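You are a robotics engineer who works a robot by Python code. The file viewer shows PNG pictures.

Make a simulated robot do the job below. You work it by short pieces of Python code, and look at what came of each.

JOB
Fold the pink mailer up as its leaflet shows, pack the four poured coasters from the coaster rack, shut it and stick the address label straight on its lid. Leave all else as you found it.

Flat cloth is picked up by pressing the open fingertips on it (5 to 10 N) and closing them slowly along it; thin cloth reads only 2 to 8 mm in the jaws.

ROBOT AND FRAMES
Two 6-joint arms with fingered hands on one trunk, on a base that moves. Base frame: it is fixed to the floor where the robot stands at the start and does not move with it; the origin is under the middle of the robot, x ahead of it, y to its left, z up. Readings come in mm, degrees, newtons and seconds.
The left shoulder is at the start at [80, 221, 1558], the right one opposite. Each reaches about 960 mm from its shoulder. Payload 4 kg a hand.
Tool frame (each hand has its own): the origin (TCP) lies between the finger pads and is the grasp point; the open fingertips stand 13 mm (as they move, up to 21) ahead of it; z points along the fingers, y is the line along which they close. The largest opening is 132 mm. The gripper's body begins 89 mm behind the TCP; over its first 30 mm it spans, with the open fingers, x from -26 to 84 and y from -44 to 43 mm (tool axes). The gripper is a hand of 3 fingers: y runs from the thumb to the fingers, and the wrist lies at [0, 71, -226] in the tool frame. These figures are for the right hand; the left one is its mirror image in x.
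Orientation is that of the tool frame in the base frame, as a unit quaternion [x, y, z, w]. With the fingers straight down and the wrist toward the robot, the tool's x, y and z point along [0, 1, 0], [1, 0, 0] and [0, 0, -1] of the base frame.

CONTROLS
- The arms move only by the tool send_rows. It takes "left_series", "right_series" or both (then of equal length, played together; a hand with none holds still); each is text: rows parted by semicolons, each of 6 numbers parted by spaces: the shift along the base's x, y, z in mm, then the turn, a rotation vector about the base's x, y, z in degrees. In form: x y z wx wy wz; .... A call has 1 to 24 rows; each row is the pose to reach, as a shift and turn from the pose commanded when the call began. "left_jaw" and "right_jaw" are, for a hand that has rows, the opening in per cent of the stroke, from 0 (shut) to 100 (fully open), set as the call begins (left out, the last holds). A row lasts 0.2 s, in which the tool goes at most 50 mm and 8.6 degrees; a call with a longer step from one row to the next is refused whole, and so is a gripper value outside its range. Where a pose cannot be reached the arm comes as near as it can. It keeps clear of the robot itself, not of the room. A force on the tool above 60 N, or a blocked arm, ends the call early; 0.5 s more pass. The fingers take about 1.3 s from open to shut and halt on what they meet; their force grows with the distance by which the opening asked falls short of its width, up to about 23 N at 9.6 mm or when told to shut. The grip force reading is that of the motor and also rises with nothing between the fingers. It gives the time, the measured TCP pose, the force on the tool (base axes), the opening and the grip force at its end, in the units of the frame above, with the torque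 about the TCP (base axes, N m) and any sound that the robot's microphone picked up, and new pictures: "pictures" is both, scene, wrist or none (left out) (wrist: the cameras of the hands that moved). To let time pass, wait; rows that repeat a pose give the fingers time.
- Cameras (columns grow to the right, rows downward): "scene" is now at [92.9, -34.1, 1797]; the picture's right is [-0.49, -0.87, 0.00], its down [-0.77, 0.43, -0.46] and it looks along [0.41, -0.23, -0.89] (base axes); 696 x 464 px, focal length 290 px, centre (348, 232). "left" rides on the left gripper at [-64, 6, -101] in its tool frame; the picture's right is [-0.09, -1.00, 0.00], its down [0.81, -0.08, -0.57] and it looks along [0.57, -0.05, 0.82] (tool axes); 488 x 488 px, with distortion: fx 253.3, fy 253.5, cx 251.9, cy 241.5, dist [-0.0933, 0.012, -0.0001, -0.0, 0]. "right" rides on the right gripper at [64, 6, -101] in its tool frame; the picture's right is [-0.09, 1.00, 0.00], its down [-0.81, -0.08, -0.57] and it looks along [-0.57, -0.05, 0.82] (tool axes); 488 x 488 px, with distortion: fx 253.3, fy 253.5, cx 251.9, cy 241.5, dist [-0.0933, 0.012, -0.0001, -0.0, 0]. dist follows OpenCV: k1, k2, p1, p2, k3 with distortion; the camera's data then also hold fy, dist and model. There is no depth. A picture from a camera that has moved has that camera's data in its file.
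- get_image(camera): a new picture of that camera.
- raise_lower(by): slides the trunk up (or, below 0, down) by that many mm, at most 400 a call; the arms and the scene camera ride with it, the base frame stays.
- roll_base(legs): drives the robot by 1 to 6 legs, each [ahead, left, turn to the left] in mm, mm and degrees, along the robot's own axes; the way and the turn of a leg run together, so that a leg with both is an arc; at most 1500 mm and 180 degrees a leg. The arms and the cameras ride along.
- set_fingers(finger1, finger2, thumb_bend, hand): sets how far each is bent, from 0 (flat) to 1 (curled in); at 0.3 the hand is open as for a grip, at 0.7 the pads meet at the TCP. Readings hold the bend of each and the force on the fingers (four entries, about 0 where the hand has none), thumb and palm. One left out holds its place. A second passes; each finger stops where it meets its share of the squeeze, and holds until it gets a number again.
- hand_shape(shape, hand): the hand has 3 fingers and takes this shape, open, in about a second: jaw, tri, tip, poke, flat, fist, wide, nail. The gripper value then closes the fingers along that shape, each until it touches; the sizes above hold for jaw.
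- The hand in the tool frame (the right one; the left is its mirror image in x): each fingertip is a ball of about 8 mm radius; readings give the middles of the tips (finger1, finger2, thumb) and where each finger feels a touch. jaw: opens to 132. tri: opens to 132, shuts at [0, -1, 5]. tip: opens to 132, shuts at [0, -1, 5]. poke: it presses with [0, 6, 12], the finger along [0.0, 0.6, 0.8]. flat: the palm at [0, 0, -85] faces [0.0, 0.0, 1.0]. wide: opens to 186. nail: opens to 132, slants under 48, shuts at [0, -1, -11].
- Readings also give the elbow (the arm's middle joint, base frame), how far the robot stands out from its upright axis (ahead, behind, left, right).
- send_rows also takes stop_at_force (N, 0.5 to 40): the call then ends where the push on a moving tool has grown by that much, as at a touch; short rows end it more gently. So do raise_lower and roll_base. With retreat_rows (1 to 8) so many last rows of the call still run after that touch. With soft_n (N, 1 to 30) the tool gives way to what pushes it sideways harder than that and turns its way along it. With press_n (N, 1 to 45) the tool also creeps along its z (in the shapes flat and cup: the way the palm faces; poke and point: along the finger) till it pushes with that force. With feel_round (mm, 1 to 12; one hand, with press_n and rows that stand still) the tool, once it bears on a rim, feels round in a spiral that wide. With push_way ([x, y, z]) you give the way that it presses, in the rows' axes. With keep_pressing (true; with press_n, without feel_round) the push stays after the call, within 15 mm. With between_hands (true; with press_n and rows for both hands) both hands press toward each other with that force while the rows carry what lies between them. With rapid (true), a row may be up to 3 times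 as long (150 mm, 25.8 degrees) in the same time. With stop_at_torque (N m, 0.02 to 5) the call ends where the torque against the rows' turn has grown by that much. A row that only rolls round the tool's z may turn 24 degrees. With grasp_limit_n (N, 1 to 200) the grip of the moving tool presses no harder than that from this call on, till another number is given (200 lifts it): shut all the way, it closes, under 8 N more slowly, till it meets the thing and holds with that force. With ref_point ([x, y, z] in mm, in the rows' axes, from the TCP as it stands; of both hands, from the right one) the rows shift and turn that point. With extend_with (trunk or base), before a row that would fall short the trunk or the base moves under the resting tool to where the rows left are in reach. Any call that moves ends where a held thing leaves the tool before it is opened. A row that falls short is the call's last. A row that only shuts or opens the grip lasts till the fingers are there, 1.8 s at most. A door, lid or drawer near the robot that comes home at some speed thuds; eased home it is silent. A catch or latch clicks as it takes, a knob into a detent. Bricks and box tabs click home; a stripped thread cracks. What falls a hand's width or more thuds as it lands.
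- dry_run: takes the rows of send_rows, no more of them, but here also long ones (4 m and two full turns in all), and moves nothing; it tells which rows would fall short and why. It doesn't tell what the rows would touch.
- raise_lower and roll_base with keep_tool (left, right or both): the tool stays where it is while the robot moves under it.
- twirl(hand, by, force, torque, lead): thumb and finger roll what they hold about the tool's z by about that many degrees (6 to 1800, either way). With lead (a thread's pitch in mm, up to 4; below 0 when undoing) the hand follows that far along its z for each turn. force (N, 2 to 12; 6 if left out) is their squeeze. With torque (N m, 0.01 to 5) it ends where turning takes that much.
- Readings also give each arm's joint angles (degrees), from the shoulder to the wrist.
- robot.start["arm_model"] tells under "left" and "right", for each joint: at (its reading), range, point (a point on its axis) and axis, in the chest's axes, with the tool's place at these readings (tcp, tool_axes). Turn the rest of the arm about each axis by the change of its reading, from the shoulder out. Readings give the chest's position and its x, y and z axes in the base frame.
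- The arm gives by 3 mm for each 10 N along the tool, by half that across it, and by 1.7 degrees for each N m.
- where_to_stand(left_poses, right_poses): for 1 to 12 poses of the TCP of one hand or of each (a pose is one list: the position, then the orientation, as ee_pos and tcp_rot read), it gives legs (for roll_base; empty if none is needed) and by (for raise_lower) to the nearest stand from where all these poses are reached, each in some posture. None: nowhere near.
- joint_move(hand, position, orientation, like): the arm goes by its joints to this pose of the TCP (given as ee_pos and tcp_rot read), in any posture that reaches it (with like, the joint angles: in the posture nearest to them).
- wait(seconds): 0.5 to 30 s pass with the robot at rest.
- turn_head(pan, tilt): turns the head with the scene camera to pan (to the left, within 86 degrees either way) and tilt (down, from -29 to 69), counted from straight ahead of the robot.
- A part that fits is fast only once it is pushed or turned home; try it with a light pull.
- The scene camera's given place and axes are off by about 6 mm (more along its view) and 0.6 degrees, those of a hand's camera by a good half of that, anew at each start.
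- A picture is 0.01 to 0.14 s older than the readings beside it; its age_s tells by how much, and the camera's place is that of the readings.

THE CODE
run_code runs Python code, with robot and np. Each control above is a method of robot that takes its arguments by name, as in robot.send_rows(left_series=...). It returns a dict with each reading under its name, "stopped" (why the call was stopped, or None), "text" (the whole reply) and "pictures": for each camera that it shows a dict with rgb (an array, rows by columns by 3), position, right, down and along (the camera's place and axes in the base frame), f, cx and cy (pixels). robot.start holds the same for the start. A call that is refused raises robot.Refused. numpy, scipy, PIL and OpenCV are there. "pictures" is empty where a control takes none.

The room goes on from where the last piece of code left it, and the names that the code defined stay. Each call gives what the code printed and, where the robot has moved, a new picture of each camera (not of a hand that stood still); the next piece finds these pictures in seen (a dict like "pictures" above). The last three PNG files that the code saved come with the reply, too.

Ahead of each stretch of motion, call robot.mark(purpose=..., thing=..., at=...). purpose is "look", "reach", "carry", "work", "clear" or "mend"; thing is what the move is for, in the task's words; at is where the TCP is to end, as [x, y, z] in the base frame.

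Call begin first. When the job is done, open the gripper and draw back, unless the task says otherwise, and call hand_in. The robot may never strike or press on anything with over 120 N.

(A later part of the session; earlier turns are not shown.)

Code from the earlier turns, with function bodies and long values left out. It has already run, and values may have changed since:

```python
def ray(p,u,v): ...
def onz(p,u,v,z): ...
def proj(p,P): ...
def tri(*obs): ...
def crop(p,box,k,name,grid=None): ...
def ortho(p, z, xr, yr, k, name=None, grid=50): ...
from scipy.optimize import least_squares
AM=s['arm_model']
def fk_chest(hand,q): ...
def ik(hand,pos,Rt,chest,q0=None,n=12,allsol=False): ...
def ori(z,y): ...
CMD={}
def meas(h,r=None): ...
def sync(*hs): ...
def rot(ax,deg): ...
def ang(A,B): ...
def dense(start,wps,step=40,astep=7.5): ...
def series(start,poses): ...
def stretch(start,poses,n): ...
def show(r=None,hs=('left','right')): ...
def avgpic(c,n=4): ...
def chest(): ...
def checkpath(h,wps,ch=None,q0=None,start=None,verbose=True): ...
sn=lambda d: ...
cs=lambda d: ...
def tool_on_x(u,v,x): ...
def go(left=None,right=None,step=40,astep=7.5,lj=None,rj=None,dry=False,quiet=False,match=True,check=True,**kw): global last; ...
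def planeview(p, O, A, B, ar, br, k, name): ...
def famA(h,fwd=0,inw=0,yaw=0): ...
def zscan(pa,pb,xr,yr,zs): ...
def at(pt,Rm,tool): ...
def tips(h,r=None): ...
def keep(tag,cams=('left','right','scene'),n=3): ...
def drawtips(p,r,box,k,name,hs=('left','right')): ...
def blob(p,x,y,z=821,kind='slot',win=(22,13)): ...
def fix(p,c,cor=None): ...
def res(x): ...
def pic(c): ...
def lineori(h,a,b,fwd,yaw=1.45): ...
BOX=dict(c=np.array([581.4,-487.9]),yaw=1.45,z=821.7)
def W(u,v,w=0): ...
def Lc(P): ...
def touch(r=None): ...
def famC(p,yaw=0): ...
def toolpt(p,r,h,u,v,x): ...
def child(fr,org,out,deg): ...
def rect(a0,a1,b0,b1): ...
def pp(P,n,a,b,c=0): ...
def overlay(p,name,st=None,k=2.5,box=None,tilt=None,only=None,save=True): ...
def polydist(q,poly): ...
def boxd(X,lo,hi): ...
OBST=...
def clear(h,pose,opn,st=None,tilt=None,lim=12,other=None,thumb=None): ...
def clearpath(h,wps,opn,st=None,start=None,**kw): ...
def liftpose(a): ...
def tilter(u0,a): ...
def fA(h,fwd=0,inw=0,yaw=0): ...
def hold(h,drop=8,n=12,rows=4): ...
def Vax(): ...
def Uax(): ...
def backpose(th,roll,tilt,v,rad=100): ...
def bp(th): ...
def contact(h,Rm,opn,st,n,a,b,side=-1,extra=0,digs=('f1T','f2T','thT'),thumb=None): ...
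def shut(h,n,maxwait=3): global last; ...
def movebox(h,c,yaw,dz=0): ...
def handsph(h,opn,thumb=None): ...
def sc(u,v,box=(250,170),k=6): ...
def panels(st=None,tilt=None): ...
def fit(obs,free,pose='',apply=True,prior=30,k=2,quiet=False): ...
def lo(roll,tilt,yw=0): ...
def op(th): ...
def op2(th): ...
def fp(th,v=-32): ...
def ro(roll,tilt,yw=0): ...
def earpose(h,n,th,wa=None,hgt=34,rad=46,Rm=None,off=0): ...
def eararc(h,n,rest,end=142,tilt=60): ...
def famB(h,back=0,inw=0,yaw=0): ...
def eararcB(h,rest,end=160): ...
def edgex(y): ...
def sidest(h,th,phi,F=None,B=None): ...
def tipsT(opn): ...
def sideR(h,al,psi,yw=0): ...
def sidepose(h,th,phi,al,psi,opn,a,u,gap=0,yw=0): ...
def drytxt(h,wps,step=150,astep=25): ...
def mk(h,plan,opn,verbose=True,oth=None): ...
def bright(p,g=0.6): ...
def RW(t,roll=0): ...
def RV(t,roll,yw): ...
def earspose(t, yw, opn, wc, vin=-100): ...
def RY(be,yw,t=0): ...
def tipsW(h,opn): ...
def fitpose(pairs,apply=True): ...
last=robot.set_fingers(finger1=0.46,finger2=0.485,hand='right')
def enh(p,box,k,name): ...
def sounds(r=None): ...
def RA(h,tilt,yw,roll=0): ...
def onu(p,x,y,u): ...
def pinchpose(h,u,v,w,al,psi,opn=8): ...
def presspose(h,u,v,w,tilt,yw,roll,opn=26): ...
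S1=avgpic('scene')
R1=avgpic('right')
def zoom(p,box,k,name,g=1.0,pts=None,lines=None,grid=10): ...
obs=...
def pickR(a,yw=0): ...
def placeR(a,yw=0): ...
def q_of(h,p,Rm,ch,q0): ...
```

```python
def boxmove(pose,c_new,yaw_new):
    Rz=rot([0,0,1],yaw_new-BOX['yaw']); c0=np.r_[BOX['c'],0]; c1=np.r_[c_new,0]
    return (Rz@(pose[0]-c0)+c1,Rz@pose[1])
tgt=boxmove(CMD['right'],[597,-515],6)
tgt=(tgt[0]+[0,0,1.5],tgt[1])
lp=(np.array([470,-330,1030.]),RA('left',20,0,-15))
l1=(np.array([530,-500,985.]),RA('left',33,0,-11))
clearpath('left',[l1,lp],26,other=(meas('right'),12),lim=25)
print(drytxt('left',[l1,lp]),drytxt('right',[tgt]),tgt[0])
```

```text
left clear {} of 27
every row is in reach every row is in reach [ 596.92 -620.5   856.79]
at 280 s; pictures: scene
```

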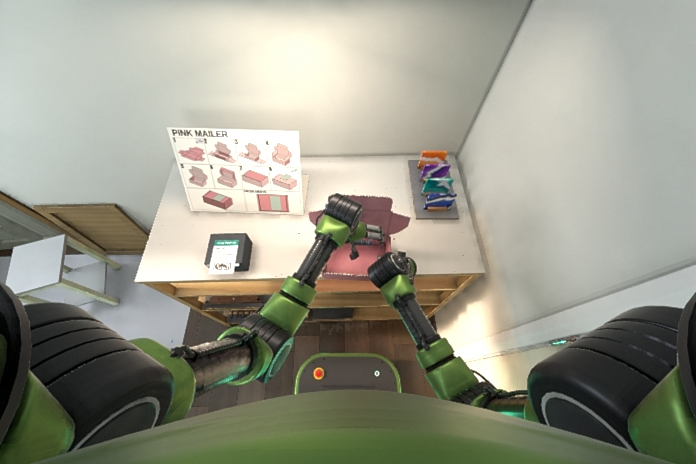

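```python
robot.mark(purpose='carry',thing='pink mailer',at=tgt[0].tolist())
go(left=[l1,lp],right=[(tgt[0],tgt[1],7)],step=25); print(sounds()); touch()
BOX['c']=np.array([597.,-515]); BOX['yaw']=6
S2=avgpic('scene'); overlay(S2,'a.png',k=7,box=(280,160,440,290))
pl=pic('left'); overlay(pl,'b.png',k=2)
pr=pic('right'); overlay(pr,'c.png',k=2)
```

```text
left pos [ 470.9 -328.  1027.4] z [0.25, -0.34, -0.91] y [-0.02, -0.94, 0.34] F [0.1, -0.3, -0.3] open 26.5 grip 0.0 ff [0.0, 0.0, 0.1, 0.0, 0.0, 0.0] q [-14.0, -11.0, 0.0, 131.0, -24.0, -111.0, -80.0]
right pos [ 595.9 -620.8  855.2] z [0.46, 0.2, -0.86] y [-0.1, 0.98, 0.17] F [-1.3, 0.1, 1.2] open 9.9 grip 7.5 ff [1.4, 3.9, 0.0, 0.0, 4.6, 0.0] q [-16.0, -3.0, 0.0, 90.0, -37.0, -72.0, -60.0]
t 282.6 stopped None ["left joints allow a turn about the tool's z of: [90.0, 0.0]", "right joints allow a turn about the tool's z of: [260.0, -70.0]", 'stops so far: 2, the hardest at 67 N']
[]
['right_touch: [[10.5, 5.0, 3.3], [-12.1, 5.2, 3.7], [0.7, -5.3, 5.4]]']
at 283 s; pictures: scene, right, left, a.png, b.png, c.png
```

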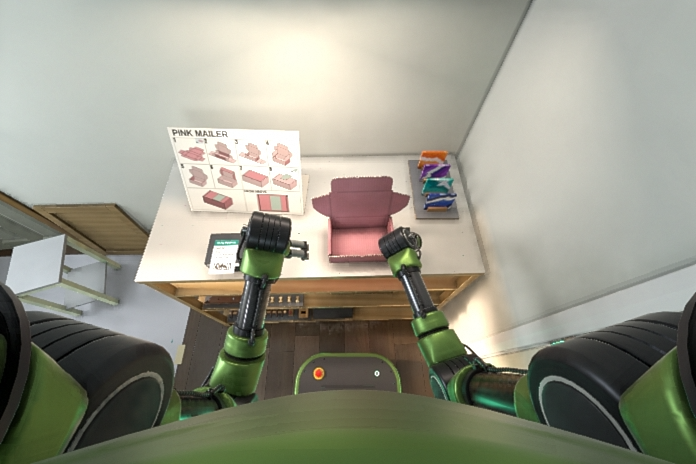

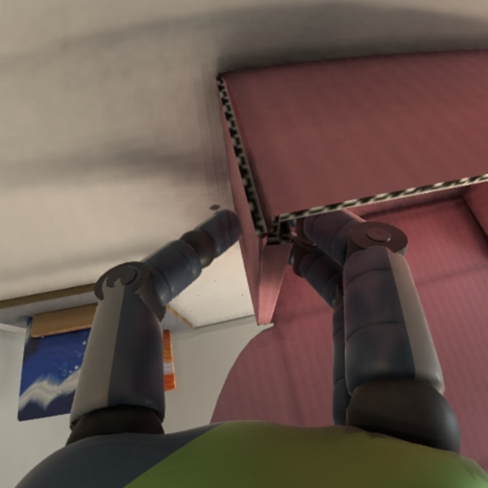

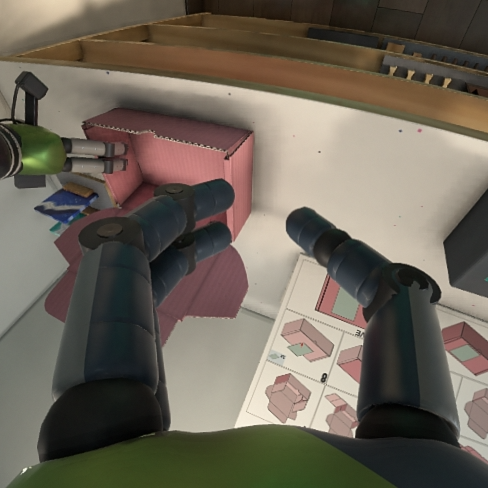

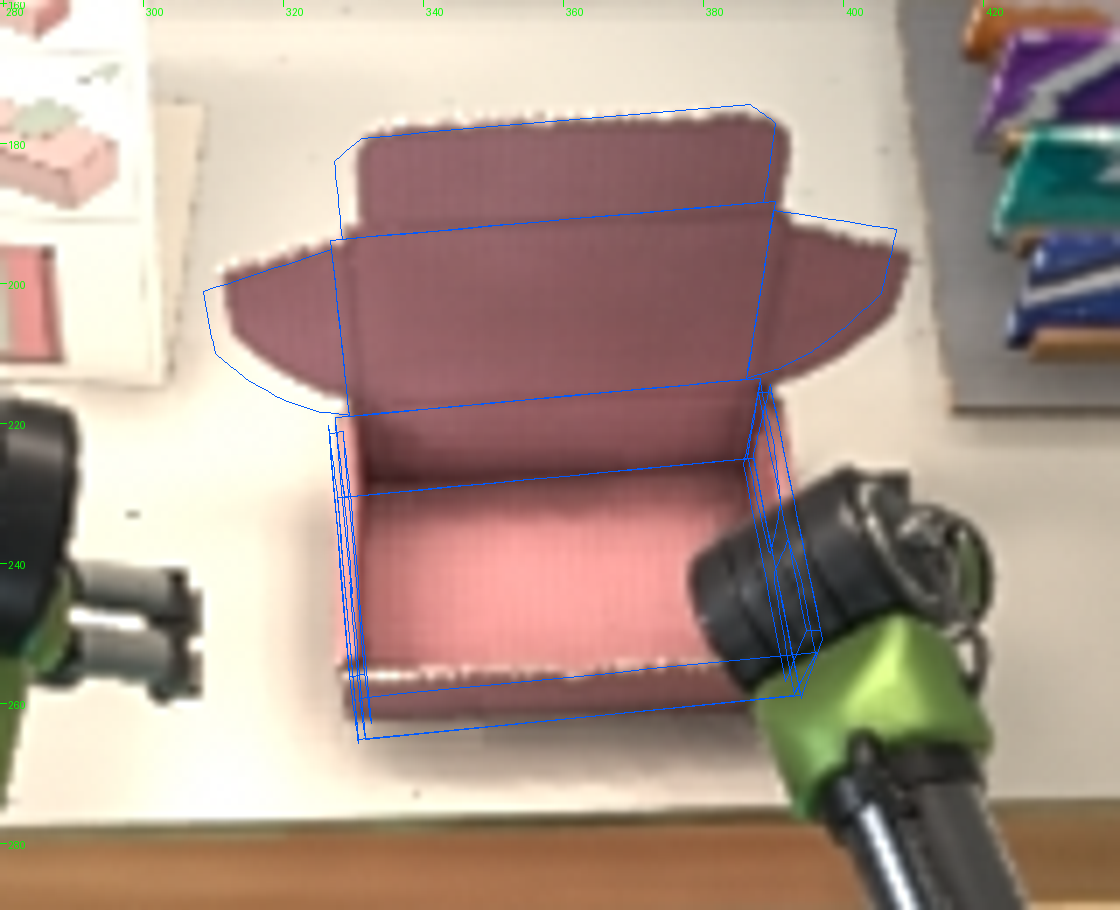

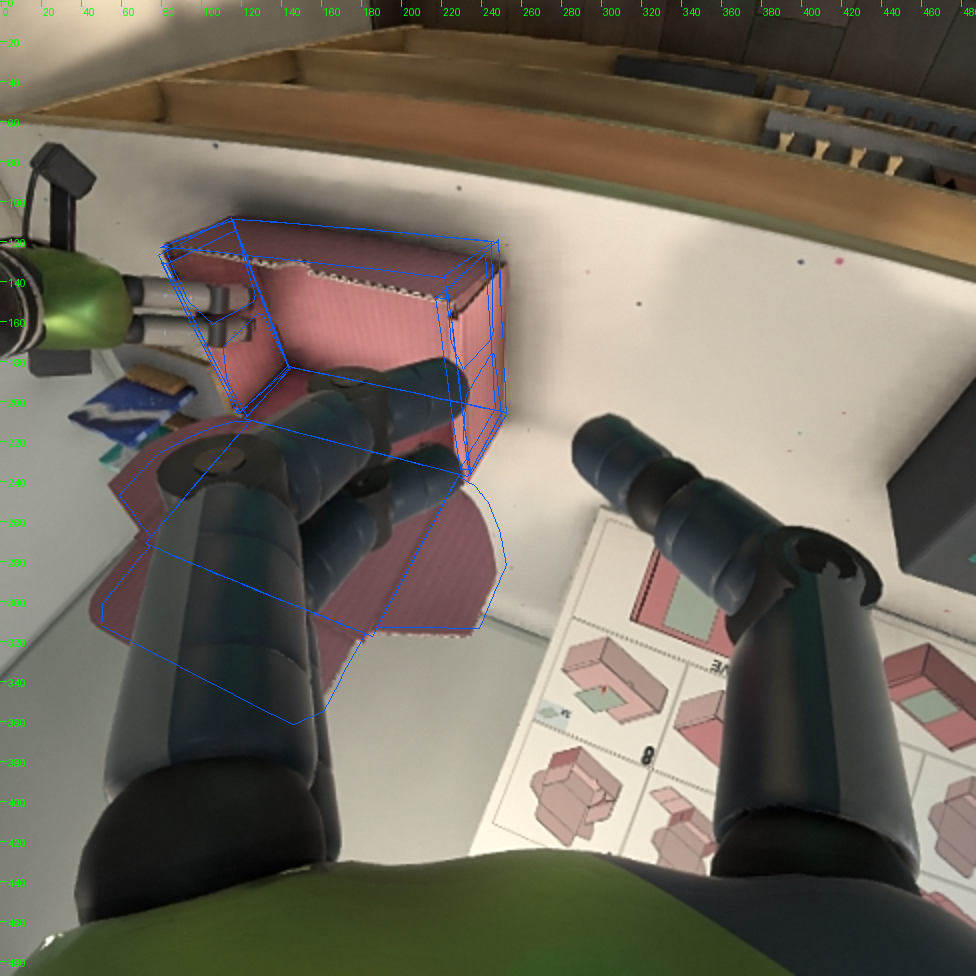

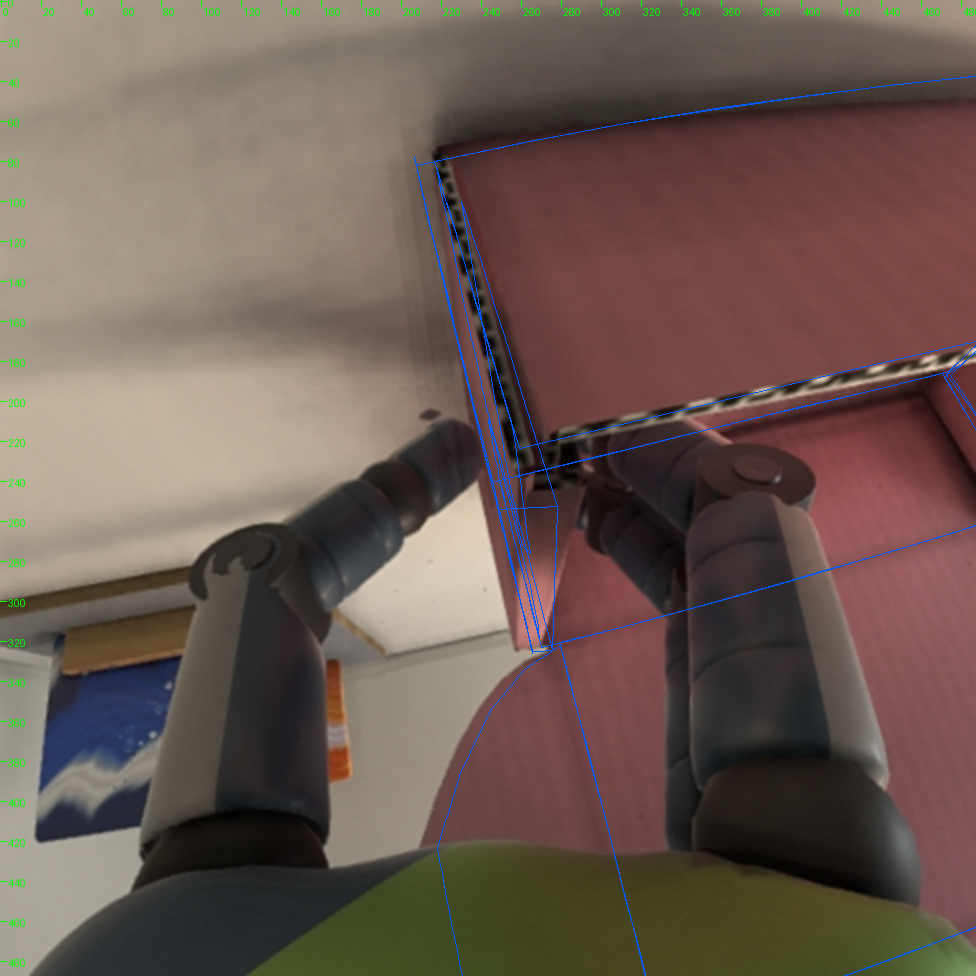

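```python
BOX['c']=np.array([598.,-516]); BOX['yaw']=3.5
def jpath(h,A,B,qA,qB,ch,n=6):
    qa=ik(h,A[0],A[1],ch,q0=qA)[1]; qb=ik(h,B[0],B[1],ch,q0=qB)[1]; out=[]
    for t in np.linspace(0,1,n+1)[1:-1]:
        p,Rm,_=fk_chest(h,qa+(qb-qa)*t); out.append((p+ch,Rm))
    return out+[B]
ch=chest()
p,Rm=CMD['right']
r1=(p+[-12,-3,72],Rm)
pre=(np.array([610,-797,965.]),pickR(15))
J=jpath('right',r1,pre,last['right_joint angles'],[30,-4,0,88,80,-71,7],ch)
for a in J: print(a[0].round(),a[1][:,2].round(2),a[1][:,1].round(2),'wrist',(a[0]+a[1]@[0,71,-226]).round())
clearpath('right',[r1],38,lim=15); clearpath('right',J,110,start=r1,lim=30)
checkpath('right',[r1]+J)
```

```text
[ 586. -621.  908.] [ 0.53  0.39 -0.76] [0.15 0.83 0.54] wrist [ 479. -650. 1117.]
[ 594. -627.  906.] [ 0.64  0.47 -0.6 ] [0.39 0.48 0.79] wrist [ 476. -700. 1098.]
[ 605. -649.  915.] [ 0.77  0.44 -0.45] [ 0.51 -0.    0.86] wrist [ 466. -748. 1079.]
[ 615. -686.  931.] [ 0.88  0.32 -0.34] [ 0.46 -0.5   0.73] wrist [ 448. -793. 1060.]
[ 618. -737.  948.] [ 0.95  0.15 -0.28] [ 0.27 -0.87  0.42] wrist [ 423. -833. 1042.]
[ 610. -797.  965.] [ 0.97  0.   -0.26] [ 0. -1.  0.] wrist [ 392. -868. 1023.]
right clear {'oR': (12, 'thT', 0), 'iR': (12, 'f2T', 0), 'sR': (13, 'f2T', 2)} of 8
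right clear {'oR': (11, 'thT', 17), 'eFR': (14, 'thT', 17), 'table': (24, 'thT', 11), 'iR': (19, 'thT', 17), 'sR': (21, 'thT', 23)} of 39
right worst 0.0 end q [ 35.  -9.   0.  89.  81. -74.   3.] min [-16.  -9.   0.  89. -36. -81. -68.] max [ 35.  -5.   0. 105.  81. -74.   3.]
at 283 s; pictures: none, as the robot has not moved
```

```python
P_=[(580,-650,945),(580,-680,958),(585,-712,965),(593,-745,968),(602,-773,968),(610,-797,965)]
J2=[(np.array(p_,float),a[1]) for p_,a in zip(P_,J)]
clearpath('right',J2,112,start=r1,lim=30); checkpath('right',[r1]+J2)
robot.mark(purpose='clear',thing='pink mailer',at=r1[0].tolist())
p,Rm=CMD['right']
go(right=[(None,None),(p+[0,0,4],Rm),(r1[0],r1[1],25)],rj=19,grasp_limit_n=200,quiet=True); print(sounds())
robot.mark(purpose='reach',thing='blue coaster',at=[680,-797,910])
go(right=J2,rj=62,astep=8.4)
S2=avgpic('scene'); overlay(S2,'a.png',k=7,box=(280,160,440,290))
pl=pic('left'); overlay(pl,'b.png',k=2)
```

```text
right clear {} of 39
right worst 0.0 end q [ 35.  -9.   0.  89.  81. -74.   3.] min [-16.  -9.   0.  89. -36. -90. -68.] max [ 35.  -5.   0. 110.  81. -74.   3.]
[]
right pos [ 610.4 -799.6  964. ] z [0.97, 0.0, -0.26] y [0.0, -1.0, -0.0] F [1.0, 0.4, 0.2] open 115.7 grip 0.0 ff [0.1, 0.1, 0.0, 0.0, 0.0, 0.0] q [35.0, -10.0, 0.0, 89.0, 81.0, -75.0, 2.0]
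t 291.3 stopped None ["right joints allow a turn about the tool's z of: [100.0, -230.0]", 'stops so far: 2, the hardest at 67 N']
at 291 s; pictures: scene, right, a.png, b.png
```

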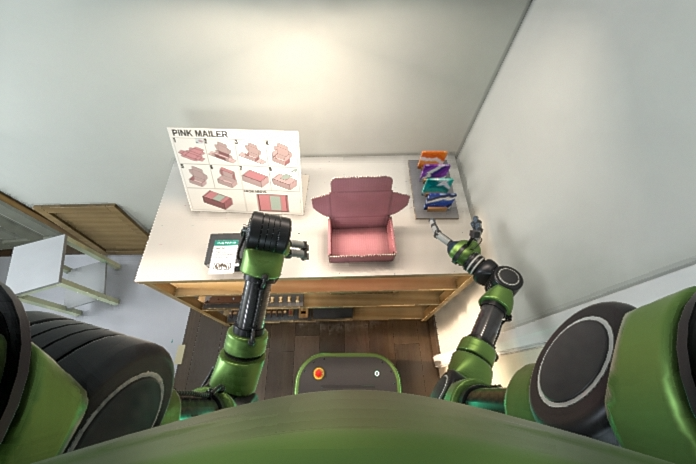

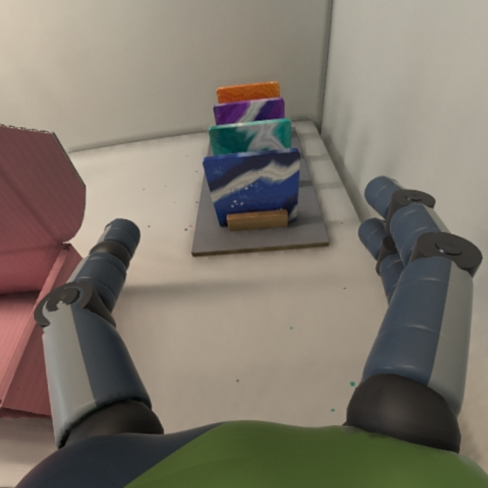

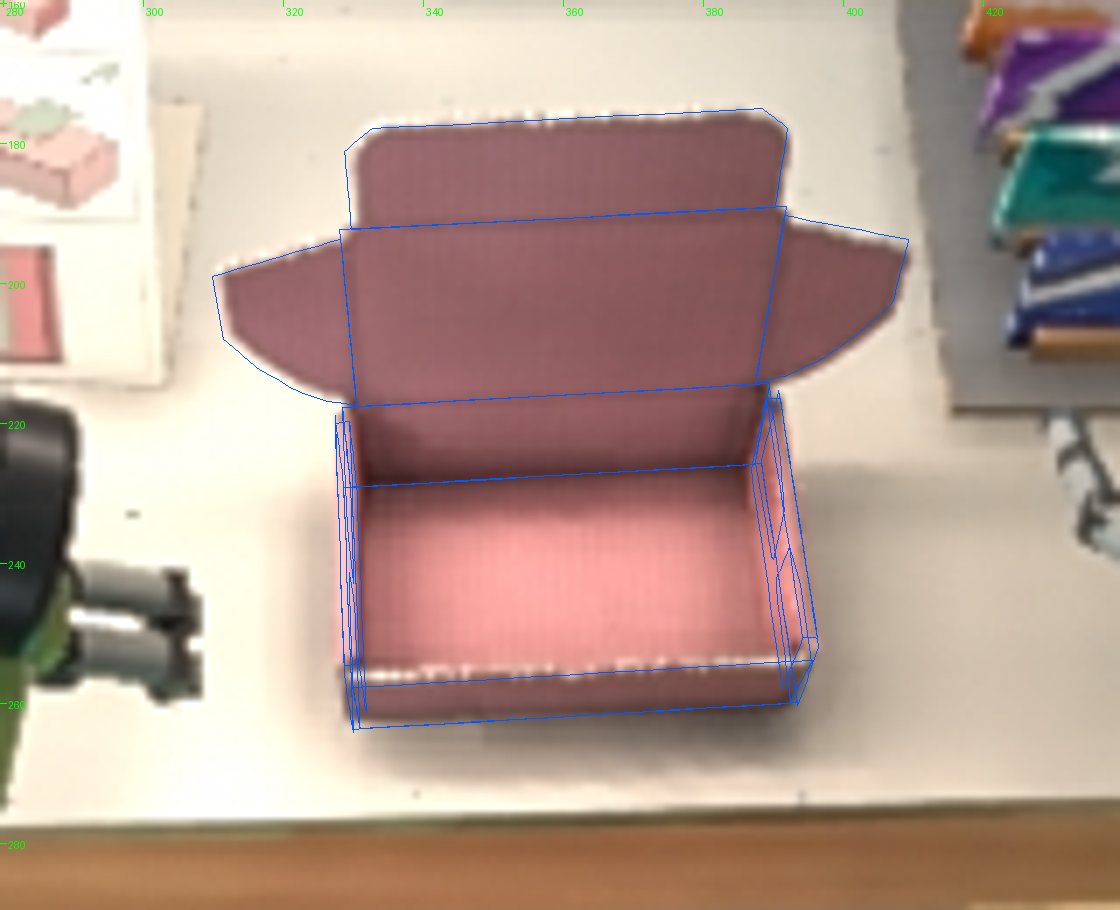

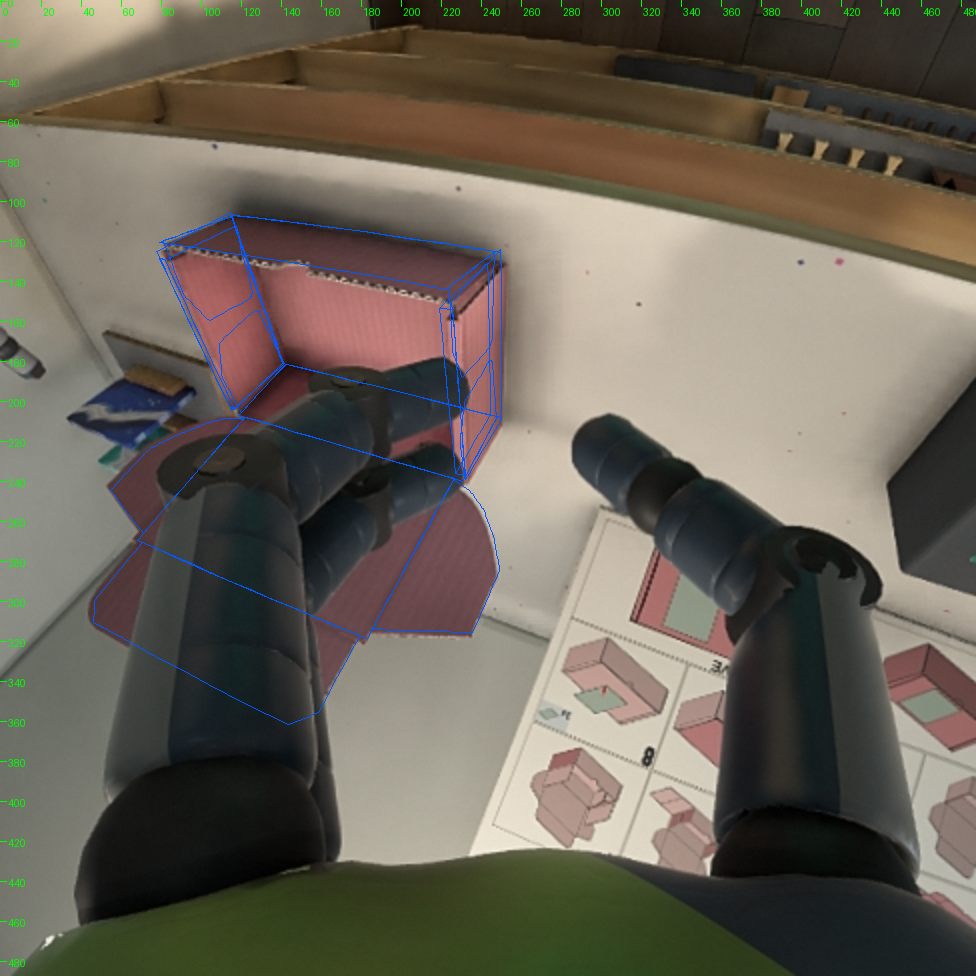

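```python
BOX['c']=np.array([600.5,-517]); BOX['yaw']=3.0
R2=avgpic('right'); L2=avgpic('left')
robot.mark(purpose='reach',thing='blue coaster',at=[680,-799,910])
last=robot.roll_base(legs=[[70,0,0]]); print(last['stopped'], last['robot x, y, heading'])
last=robot.raise_lower(by=-55); sync(); show(); print(chest())
R3=avgpic('right'); zoom(R3,(130,0,380,300),4,'a.png',0.8,grid=20); zoom(R2,(180,70,340,270),5,'b.png',0.8)
```

```text
None [128.2, -471.2, 0.0]
left pos [ 540.6 -331.2  972.7] z [0.25, -0.34, -0.91] y [-0.03, -0.94, 0.34] F [0.2, -0.4, 0.0] open 26.5 grip 0.0 ff [0.0, 0.1, 0.1, 0.1, 0.0, 0.0] q [-14.0, -11.0, 0.0, 131.0, -24.0, -111.0, -80.0]
right pos [ 676.3 -800.   909.9] z [0.97, 0.0, -0.26] y [-0.0, -1.0, -0.01] F [0.1, -0.2, 0.0] open 115.7 grip 0.1 ff [0.0, 0.0, 0.1, 0.1, 0.1, 0.1] q [35.0, -10.0, 0.0, 90.0, 81.0, -75.0, 2.0]
t 294.5 stopped None ['stops so far: 2, the hardest at 67 N']
[ 131.5 -472.7 1441.1]
at 295 s; pictures: scene, right, left, a.png, b.png
```

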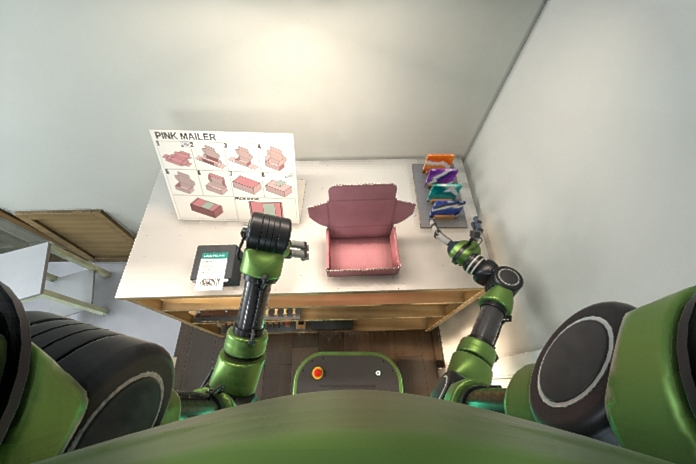

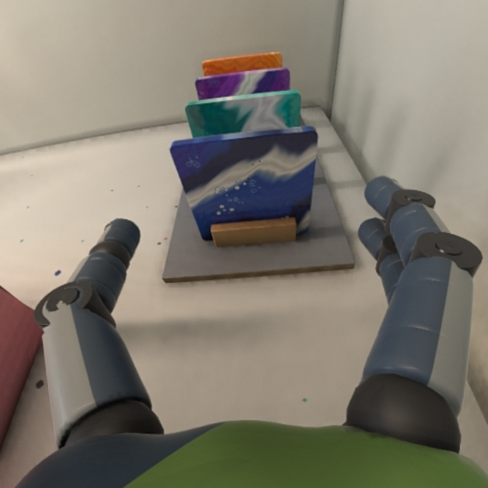

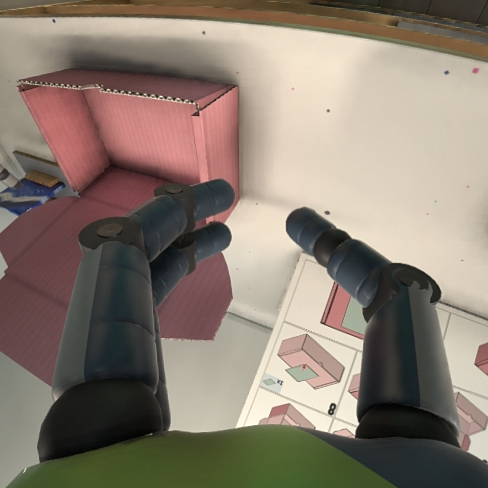

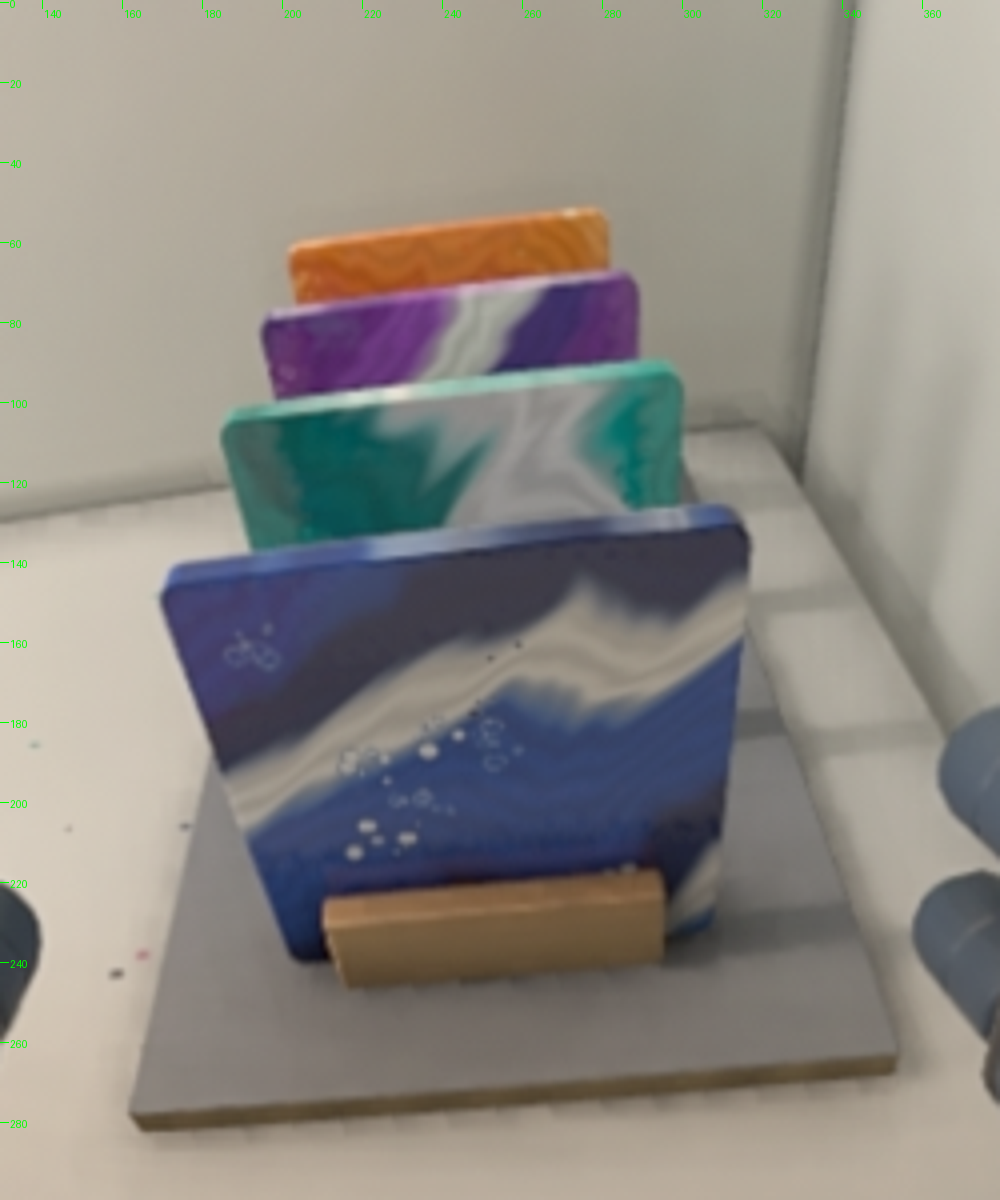

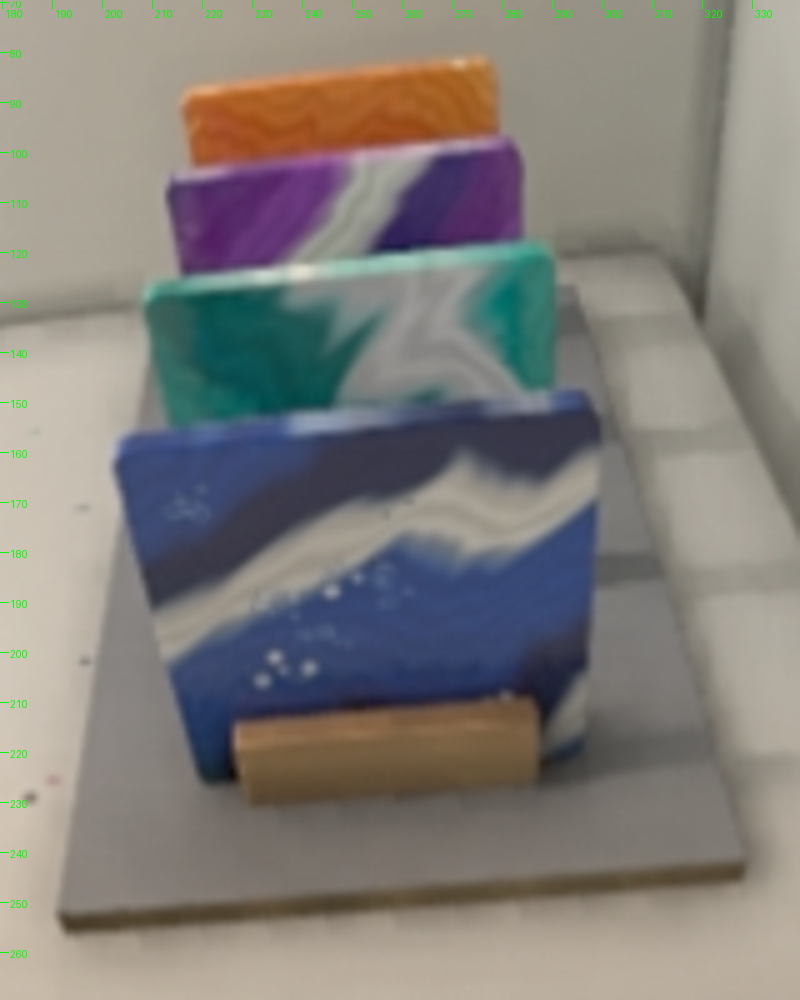

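```python
def cframe(x):  # x: front-face bottom centre (3), lean, yaw, side, thick
    Rm=rot([0,0,1],x[4])@rot([0,1,0],x[3]); return np.array(x[:3]),Rm
def cedge(x,n):
    o,Rm=cframe(x); s,t=x[5],x[6]; h=s/2
    E={'L':([0,h,0],[0,0,1]),'R':([0,-h,0],[0,0,1]),'T':([0,0,s],[0,1,0]),'Tb':([t,0,s],[0,1,0]),'B':([0,0,0],[0,1,0]),'Lb':([t,h,0],[0,0,1]),'Rb':([t,-h,0],[0,0,1])}[n]
    return o+Rm@np.array(E[0],float),Rm@np.array(E[1],float)
def clines(x):
    o,Rm=cframe(x); s,t=x[5],x[6]; h=s/2
    return [[o+Rm@np.array(q) for q in ([d,h,0],[d,h,s],[d,-h,s],[d,-h,0],[d,h,0])] for d in (0,t)]
def cfit(obs,x0,prior=None):
    def f(x):
        r=[]
        for p,n,pts in obs:
            a,d=cedge(x,n)
            for q in pts:
                o,v=ray(p,*q); nn=np.cross(v,d); nn/=np.linalg.norm(nn); r.append((a-o)@nn/np.linalg.norm(a+d*45*(n[0] in 'LR')-o)*p['f'])
        for i,(m,sg) in (prior or {}).items(): r.append((x[i]-m)/sg*0.5)
        return np.array(r)
    r=least_squares(f,x0); print(r.x.round(1),'rms px',np.sqrt(np.mean(r.fun**2)).round(2)); return r.x
ob=[(R3,'L',[(170.3,150.3),(185,194.5),(200.8,235)]),(R3,'R',[(316.8,138.3),(312.8,179.5),(308.3,229.5)]),(R3,'Tb',[(177,140.3),(242,131.8),(307,125.5)]),(R3,'T',[(179.5,145.3),(242,137.3),(307,131)]),(R3,'B',[(208.3,239.8),(300.8,233)]),
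(R2,'L',[(202.5,163.5),(210.5,193.5),(219.1,223.5)]),(R2,'R',[(299.5,154.5),(297.9,187.5),(296.3,217.5)]),(R2,'Tb',[(207.5,156.3),(251.5,151.5),(293.5,147.7)]),(R2,'B',[(222.5,225.9),(292.5,220.9)])]
xb=cfit(ob,[735,-797,828,0,0,90,8])
L3=avgpic('left')
zoom(pr,(0,290,120,430),7,'a.png',0.7,lines=clines(xb)); zoom(L2,(20,170,120,240),9,'b.png',0.7,lines=clines(xb)); S3=avgpic('scene'); zoom(S3,(410,145,480,230),11,'c.png',0.8,lines=clines(xb))
```

```text
[ 742.1 -798.7  829.9   -0.4   -0.3   94.5    7.1] rms px 0.37
at 295 s; pictures: a.png, b.png, c.png
```

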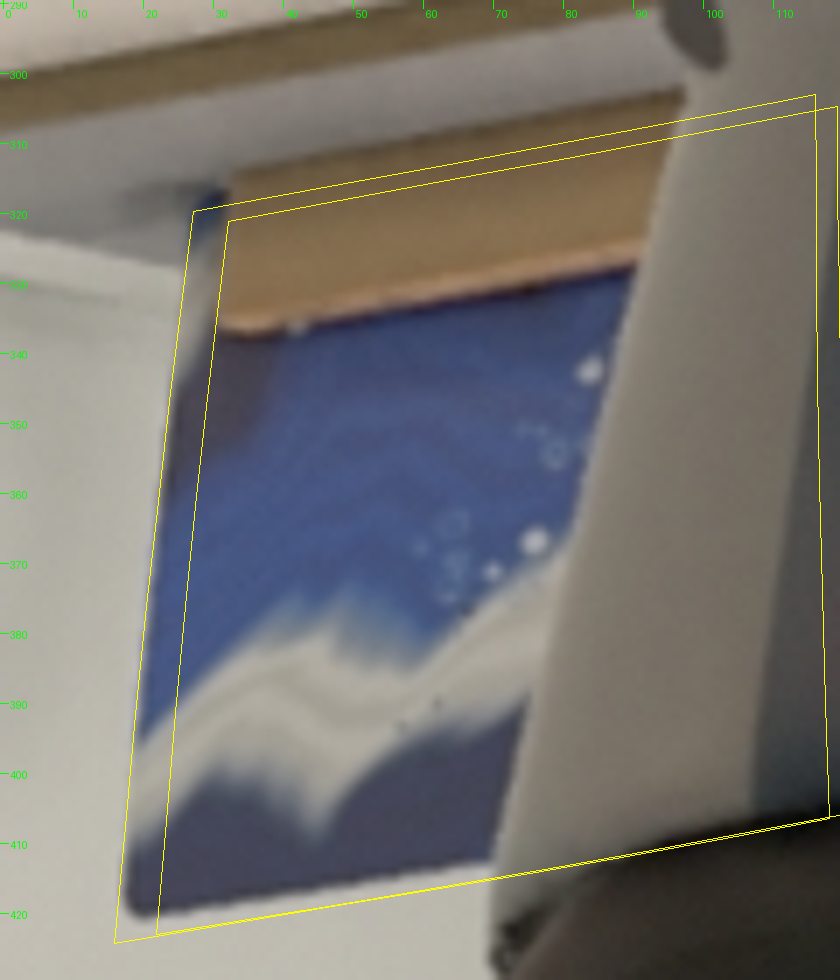

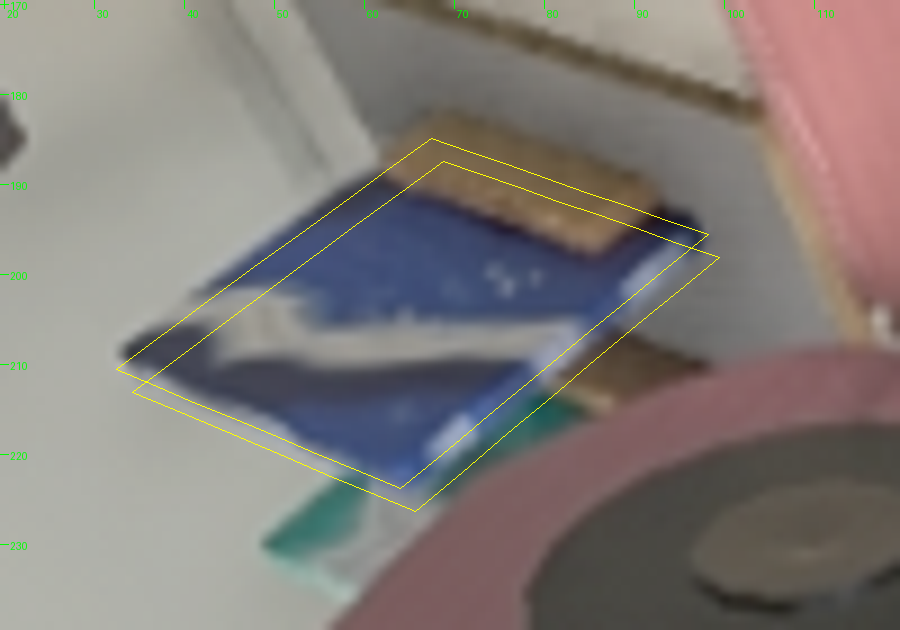

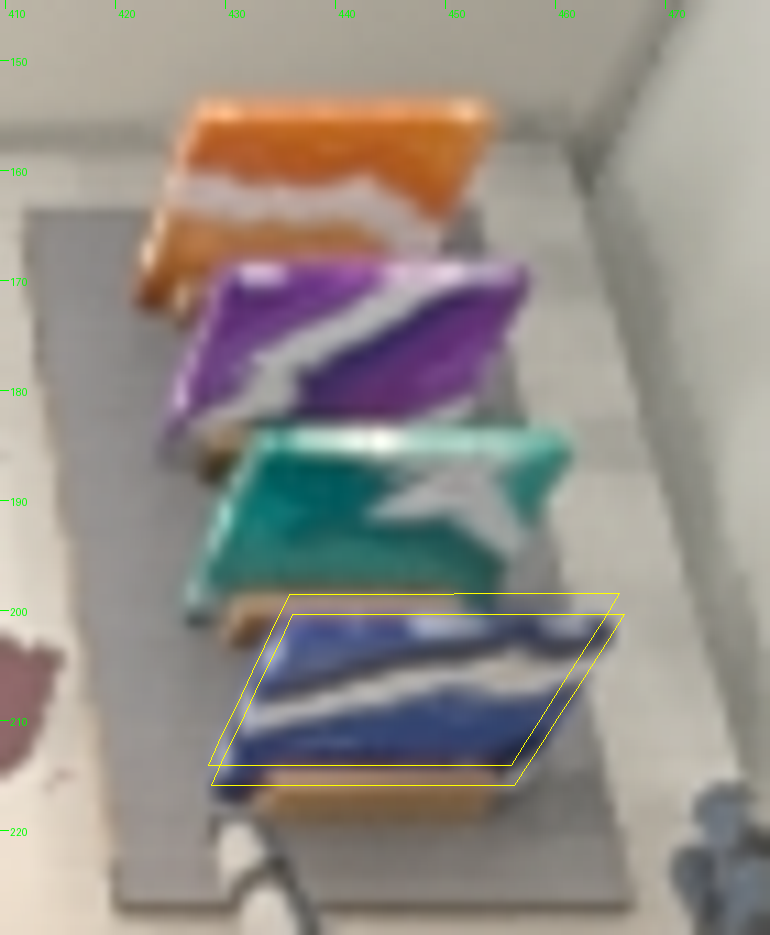

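```python
ob2=ob+[(pr,'R',[(26.6,320.2),(22.4,363.8),(17.4,415.2)]),(pr,'T',[(23.8,420.2),(68,412.9)]),(pr,'B',[(28.8,316.2)]),(L2,'R',[(60.6,188.6),(35.1,206.7)]),(L2,'Tb',[(36.2,212.3),(62.8,225)]),(L2,'B',[(94.5,192.6)]),(S3,'Tb',[(436.8,200.2),(463.1,200.2)]),(S3,'B',[(430.4,217.2)])]
xb=cfit(ob2,xb)
xb2=cfit(ob[:5],xb,prior={2:(828,.1),5:(92,.1),3:(0,1)})
xb2=cfit(ob[:5],xb,prior={2:(828,.1),3:(0,1)})
# fingertips as the camera sees them against the readings
zoom(R3,(80,120,440,300),3,'a.png',0.8,lines=clines(xb),pts=tips('right'),grid=20)
zoom(pr,(0,290,120,430),7,'b.png',0.7,lines=clines(xb))
print(last['right_fingertips'])
```

```text
[ 743.5 -798.6  827.7   -0.2   -0.6   95.7    6.9] rms px 0.76
[ 742.6 -798.7  828.3    2.1    0.3   92.6   11. ] rms px 1.75
[ 743.6 -798.5  828.    -0.2   -0.1   95.5    7.2] rms px 0.4
[[12.0, 65.1, 4.4], [-12.3, 64.8, 4.7], [-0.2, -66.7, 4.0]]
at 295 s; pictures: a.png, b.png
```

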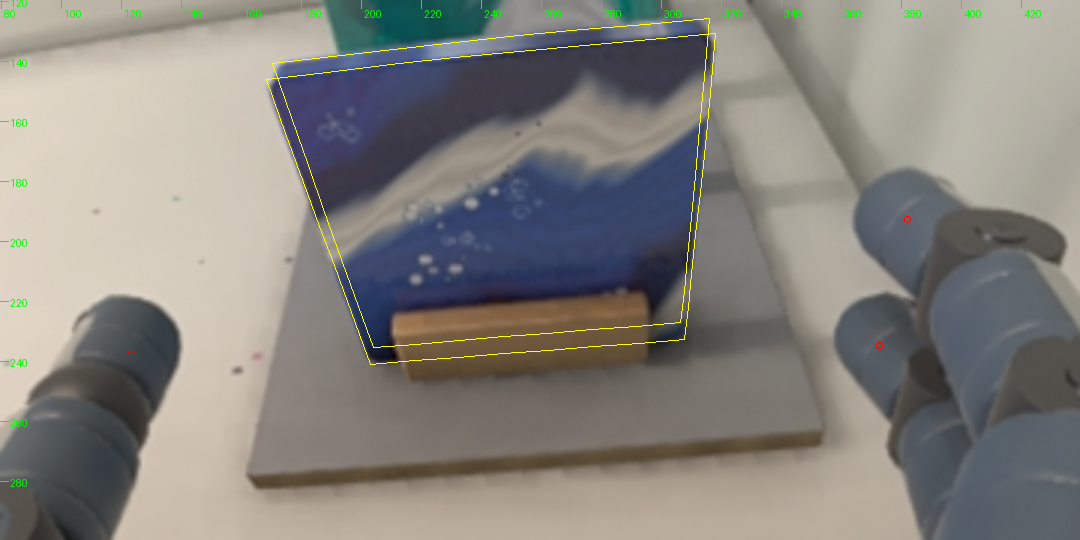

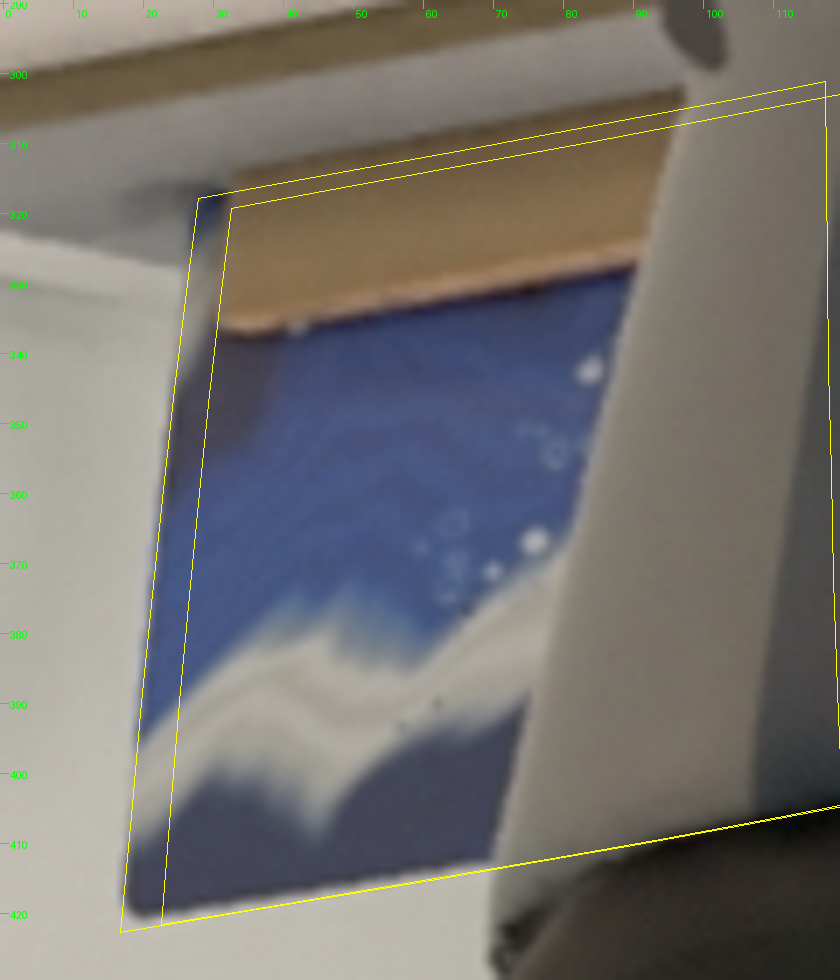

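```python
A_=12
def grasp_of(xf,yc,yaw=0,zg=885):
    Rm=pickR(A_,yaw); return (np.array([xf+3.5+1.5,yc,zg])-Rm@np.array([0,0,4.5]),Rm)
G=grasp_of(743.2,-798.6)
def coast_in_tool(G,xf,yc):
    pts=[[xf+3.5,yc+a,875.5+b] for a in np.linspace(-44,44,7) for b in np.linspace(-44,44,7)]
    return (np.array(pts)-G[0])@G[1], (np.array([xf+3.5,yc,875.5])-G[0])@G[1]
CT,Cc=coast_in_tool(G,743.2,-798.6); print(Cc)
_hs=handsph if '_hs' not in globals() else _hs
CARRY={'right':None,'left':None}
def handsph(h,opn,thumb=None):
    A,nm=_hs(h,opn,thumb)
    if CARRY[h] is not None:
        C=CARRY[h]; A=np.vstack([A,np.c_[C,np.full(len(C),4.5)]]); nm=nm+['load']*len(C)
    return A,nm
def place_of(wc,u=2,v=0,lean=A_):
    Rm=placeR(lean,BOX['yaw']); return (W(u,v,wc)-Rm@Cc,Rm)
ch=chest()
PL=place_of(16)
print(PL[0],[Lc(PL[0]+PL[1]@t).round(1) for t in tipsT(95)])
for wc in (16,40,60,80,100): P_=place_of(wc); print(wc,q_of('right',P_[0],P_[1],ch,[-41,3,0,98,-42,-110,-56]))
for x in (743,809,875,941): g=grasp_of(x,-798.6); print(x,q_of('right',g[0],g[1],ch,[19,29,0,44,87,-59,-4]))
```

```text
[-9.6   0.    5.01]
[ 592.08 -517.44  841.4 ] [array([-19.2,  55.6,  12. ]), array([ 4.2, 55.6, 17. ]), array([ -7.6, -56.1,  14.8])]
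16 (np.float64(0.0), [-36, 5, 0, 90, -41, -106, -60])
40 (np.float64(0.0), [-36, 5, 0, 94, -41, -109, -63])
60 (np.float64(0.0), [-36, 5, 0, 97, -42, -112, -65])
80 (np.float64(0.0), [-36, 5, 0, 100, -43, -114, -68])
100 (np.float64(5.1), [-36, 5, 0, 103, -44, -115, -70])
743 (np.float64(0.0), [29, 1, 0, 72, 87, -68, -7])
809 (np.float64(0.0), [25, 11, 0, 60, 89, -64, -9])
875 (np.float64(0.0), [22, 24, 0, 40, 94, -61, -17])
941 (np.float64(18.0), [18, 41, 0, 12, 101, -57, -28])
at 295 s; pictures: none, as the robot has not moved
```

```python
def carry_path(G,wc,u=2,v=0):
    PLc=place_of(wc,u,v); ch=chest()
    a=(G[0]+[0,0,30],G[1]); b=(np.array([min(G[0][0]-35,700.),-797,945]),G[1])
    top=place_of(78,u,v)
    B0=(np.array([690,-797,948.]),G[1])
    J=jpath('right',B0,top,[30,-4,0,88,80,-71,7],[-36,5,0,100,-43,-114,-68],ch,n=7)
    pos=[(655,-778,962),(622,-745,970),(598,-700,972),(586,-650,970),(584,-598,962),(587,-550,942)]
    mid=[(np.array(p_,float),j[1]) for p_,j in zip(pos,J)]
    return [a,b]+([B0] if G[0][0]>760 else [])+mid+[top,PLc]
cp=carry_path(G,22)
CARRY['right']=CT
ob_save=dict(OBST); OBST.pop('coasters',None); OBST.pop('rack',None)
clearpath('right',cp[2:],95,start=cp[1],lim=30,other=(meas('left'),26))
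for w in cp: print(w[0].round(),w[1][:,2].round(2),w[1][:,1].round(2),(w[0]+w[1]@[0,71,-226]).round(),clear('right',w,95,lim=25))
checkpath('right',cp,start=G)
CARRY['right']=None
```

```text
right clear {'wall': (10, 'wrist', 5), 'oR': (23, 'thT', 32), 'sR': (20, 'thT', 33), 'iR': (21, 'thT', 33), 'eFR': (26, 'thT', 32), 'lid': (23, 'load', 42), 'F': (22, 'load', 47), 'B': (18, 'load', 47), 'base': (9, 'f1T', 47), 'table': (12, 'f1T', 47), 'other': (27, 'wrist', 47)} of 48
[ 744. -799.  916.] [ 0.98  0.   -0.21] [ 0. -1.  0.] [ 523. -870.  963.] {}
[ 700. -797.  945.] [ 0.98  0.   -0.21] [ 0. -1.  0.] [ 479. -868.  992.] {}
[ 655. -778.  962.] [ 0.94  0.24 -0.26] [ 0.33 -0.87  0.38] [ 467. -895. 1046.] {'wall': (10, 'wrist')}
[ 622. -745.  970.] [ 0.81  0.46 -0.36] [ 0.57 -0.51  0.64] [ 479. -884. 1097.] {'wall': (21, 'wrist')}
[ 598. -700.  972.] [ 0.63  0.58 -0.51] [ 0.65 -0.05  0.76] [ 501. -834. 1142.] {}
[ 586. -650.  970.] [ 0.44  0.58 -0.69] [0.57 0.41 0.71] [ 527. -751. 1176.] {}
[ 584. -598.  962.] [ 0.29  0.45 -0.84] [0.38 0.76 0.54] [ 546. -647. 1191.] {}
[ 587. -550.  942.] [ 0.21  0.25 -0.95] [0.14 0.95 0.28] [ 550. -539. 1176.] {'sR': (23, 'thT'), 'iR': (23, 'thT')}
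[ 592. -517.  903.] [ 0.21  0.01 -0.98] [-0.05  1.    0.  ] [ 541. -449. 1124.] {'B': (25, 'load'), 'lid': (24, 'load')}
[ 592. -517.  847.] [ 0.21  0.01 -0.98] [-0.05  1.    0.  ] [ 541. -449. 1068.] {'base': (9, 'f1T'), 'F': (22, 'load'), 'B': (18, 'load'), 'table': (12, 'f1T')}
right worst 12.3 end q [ -36.    5.    0.   91.  -41. -107.  -61.] min [ -36.   -8.    0.   80.  -43. -115.  -68.] max [ 38.   5.   0. 122.  84. -69.   4.]
at 295 s; pictures: none, as the robot has not moved
```

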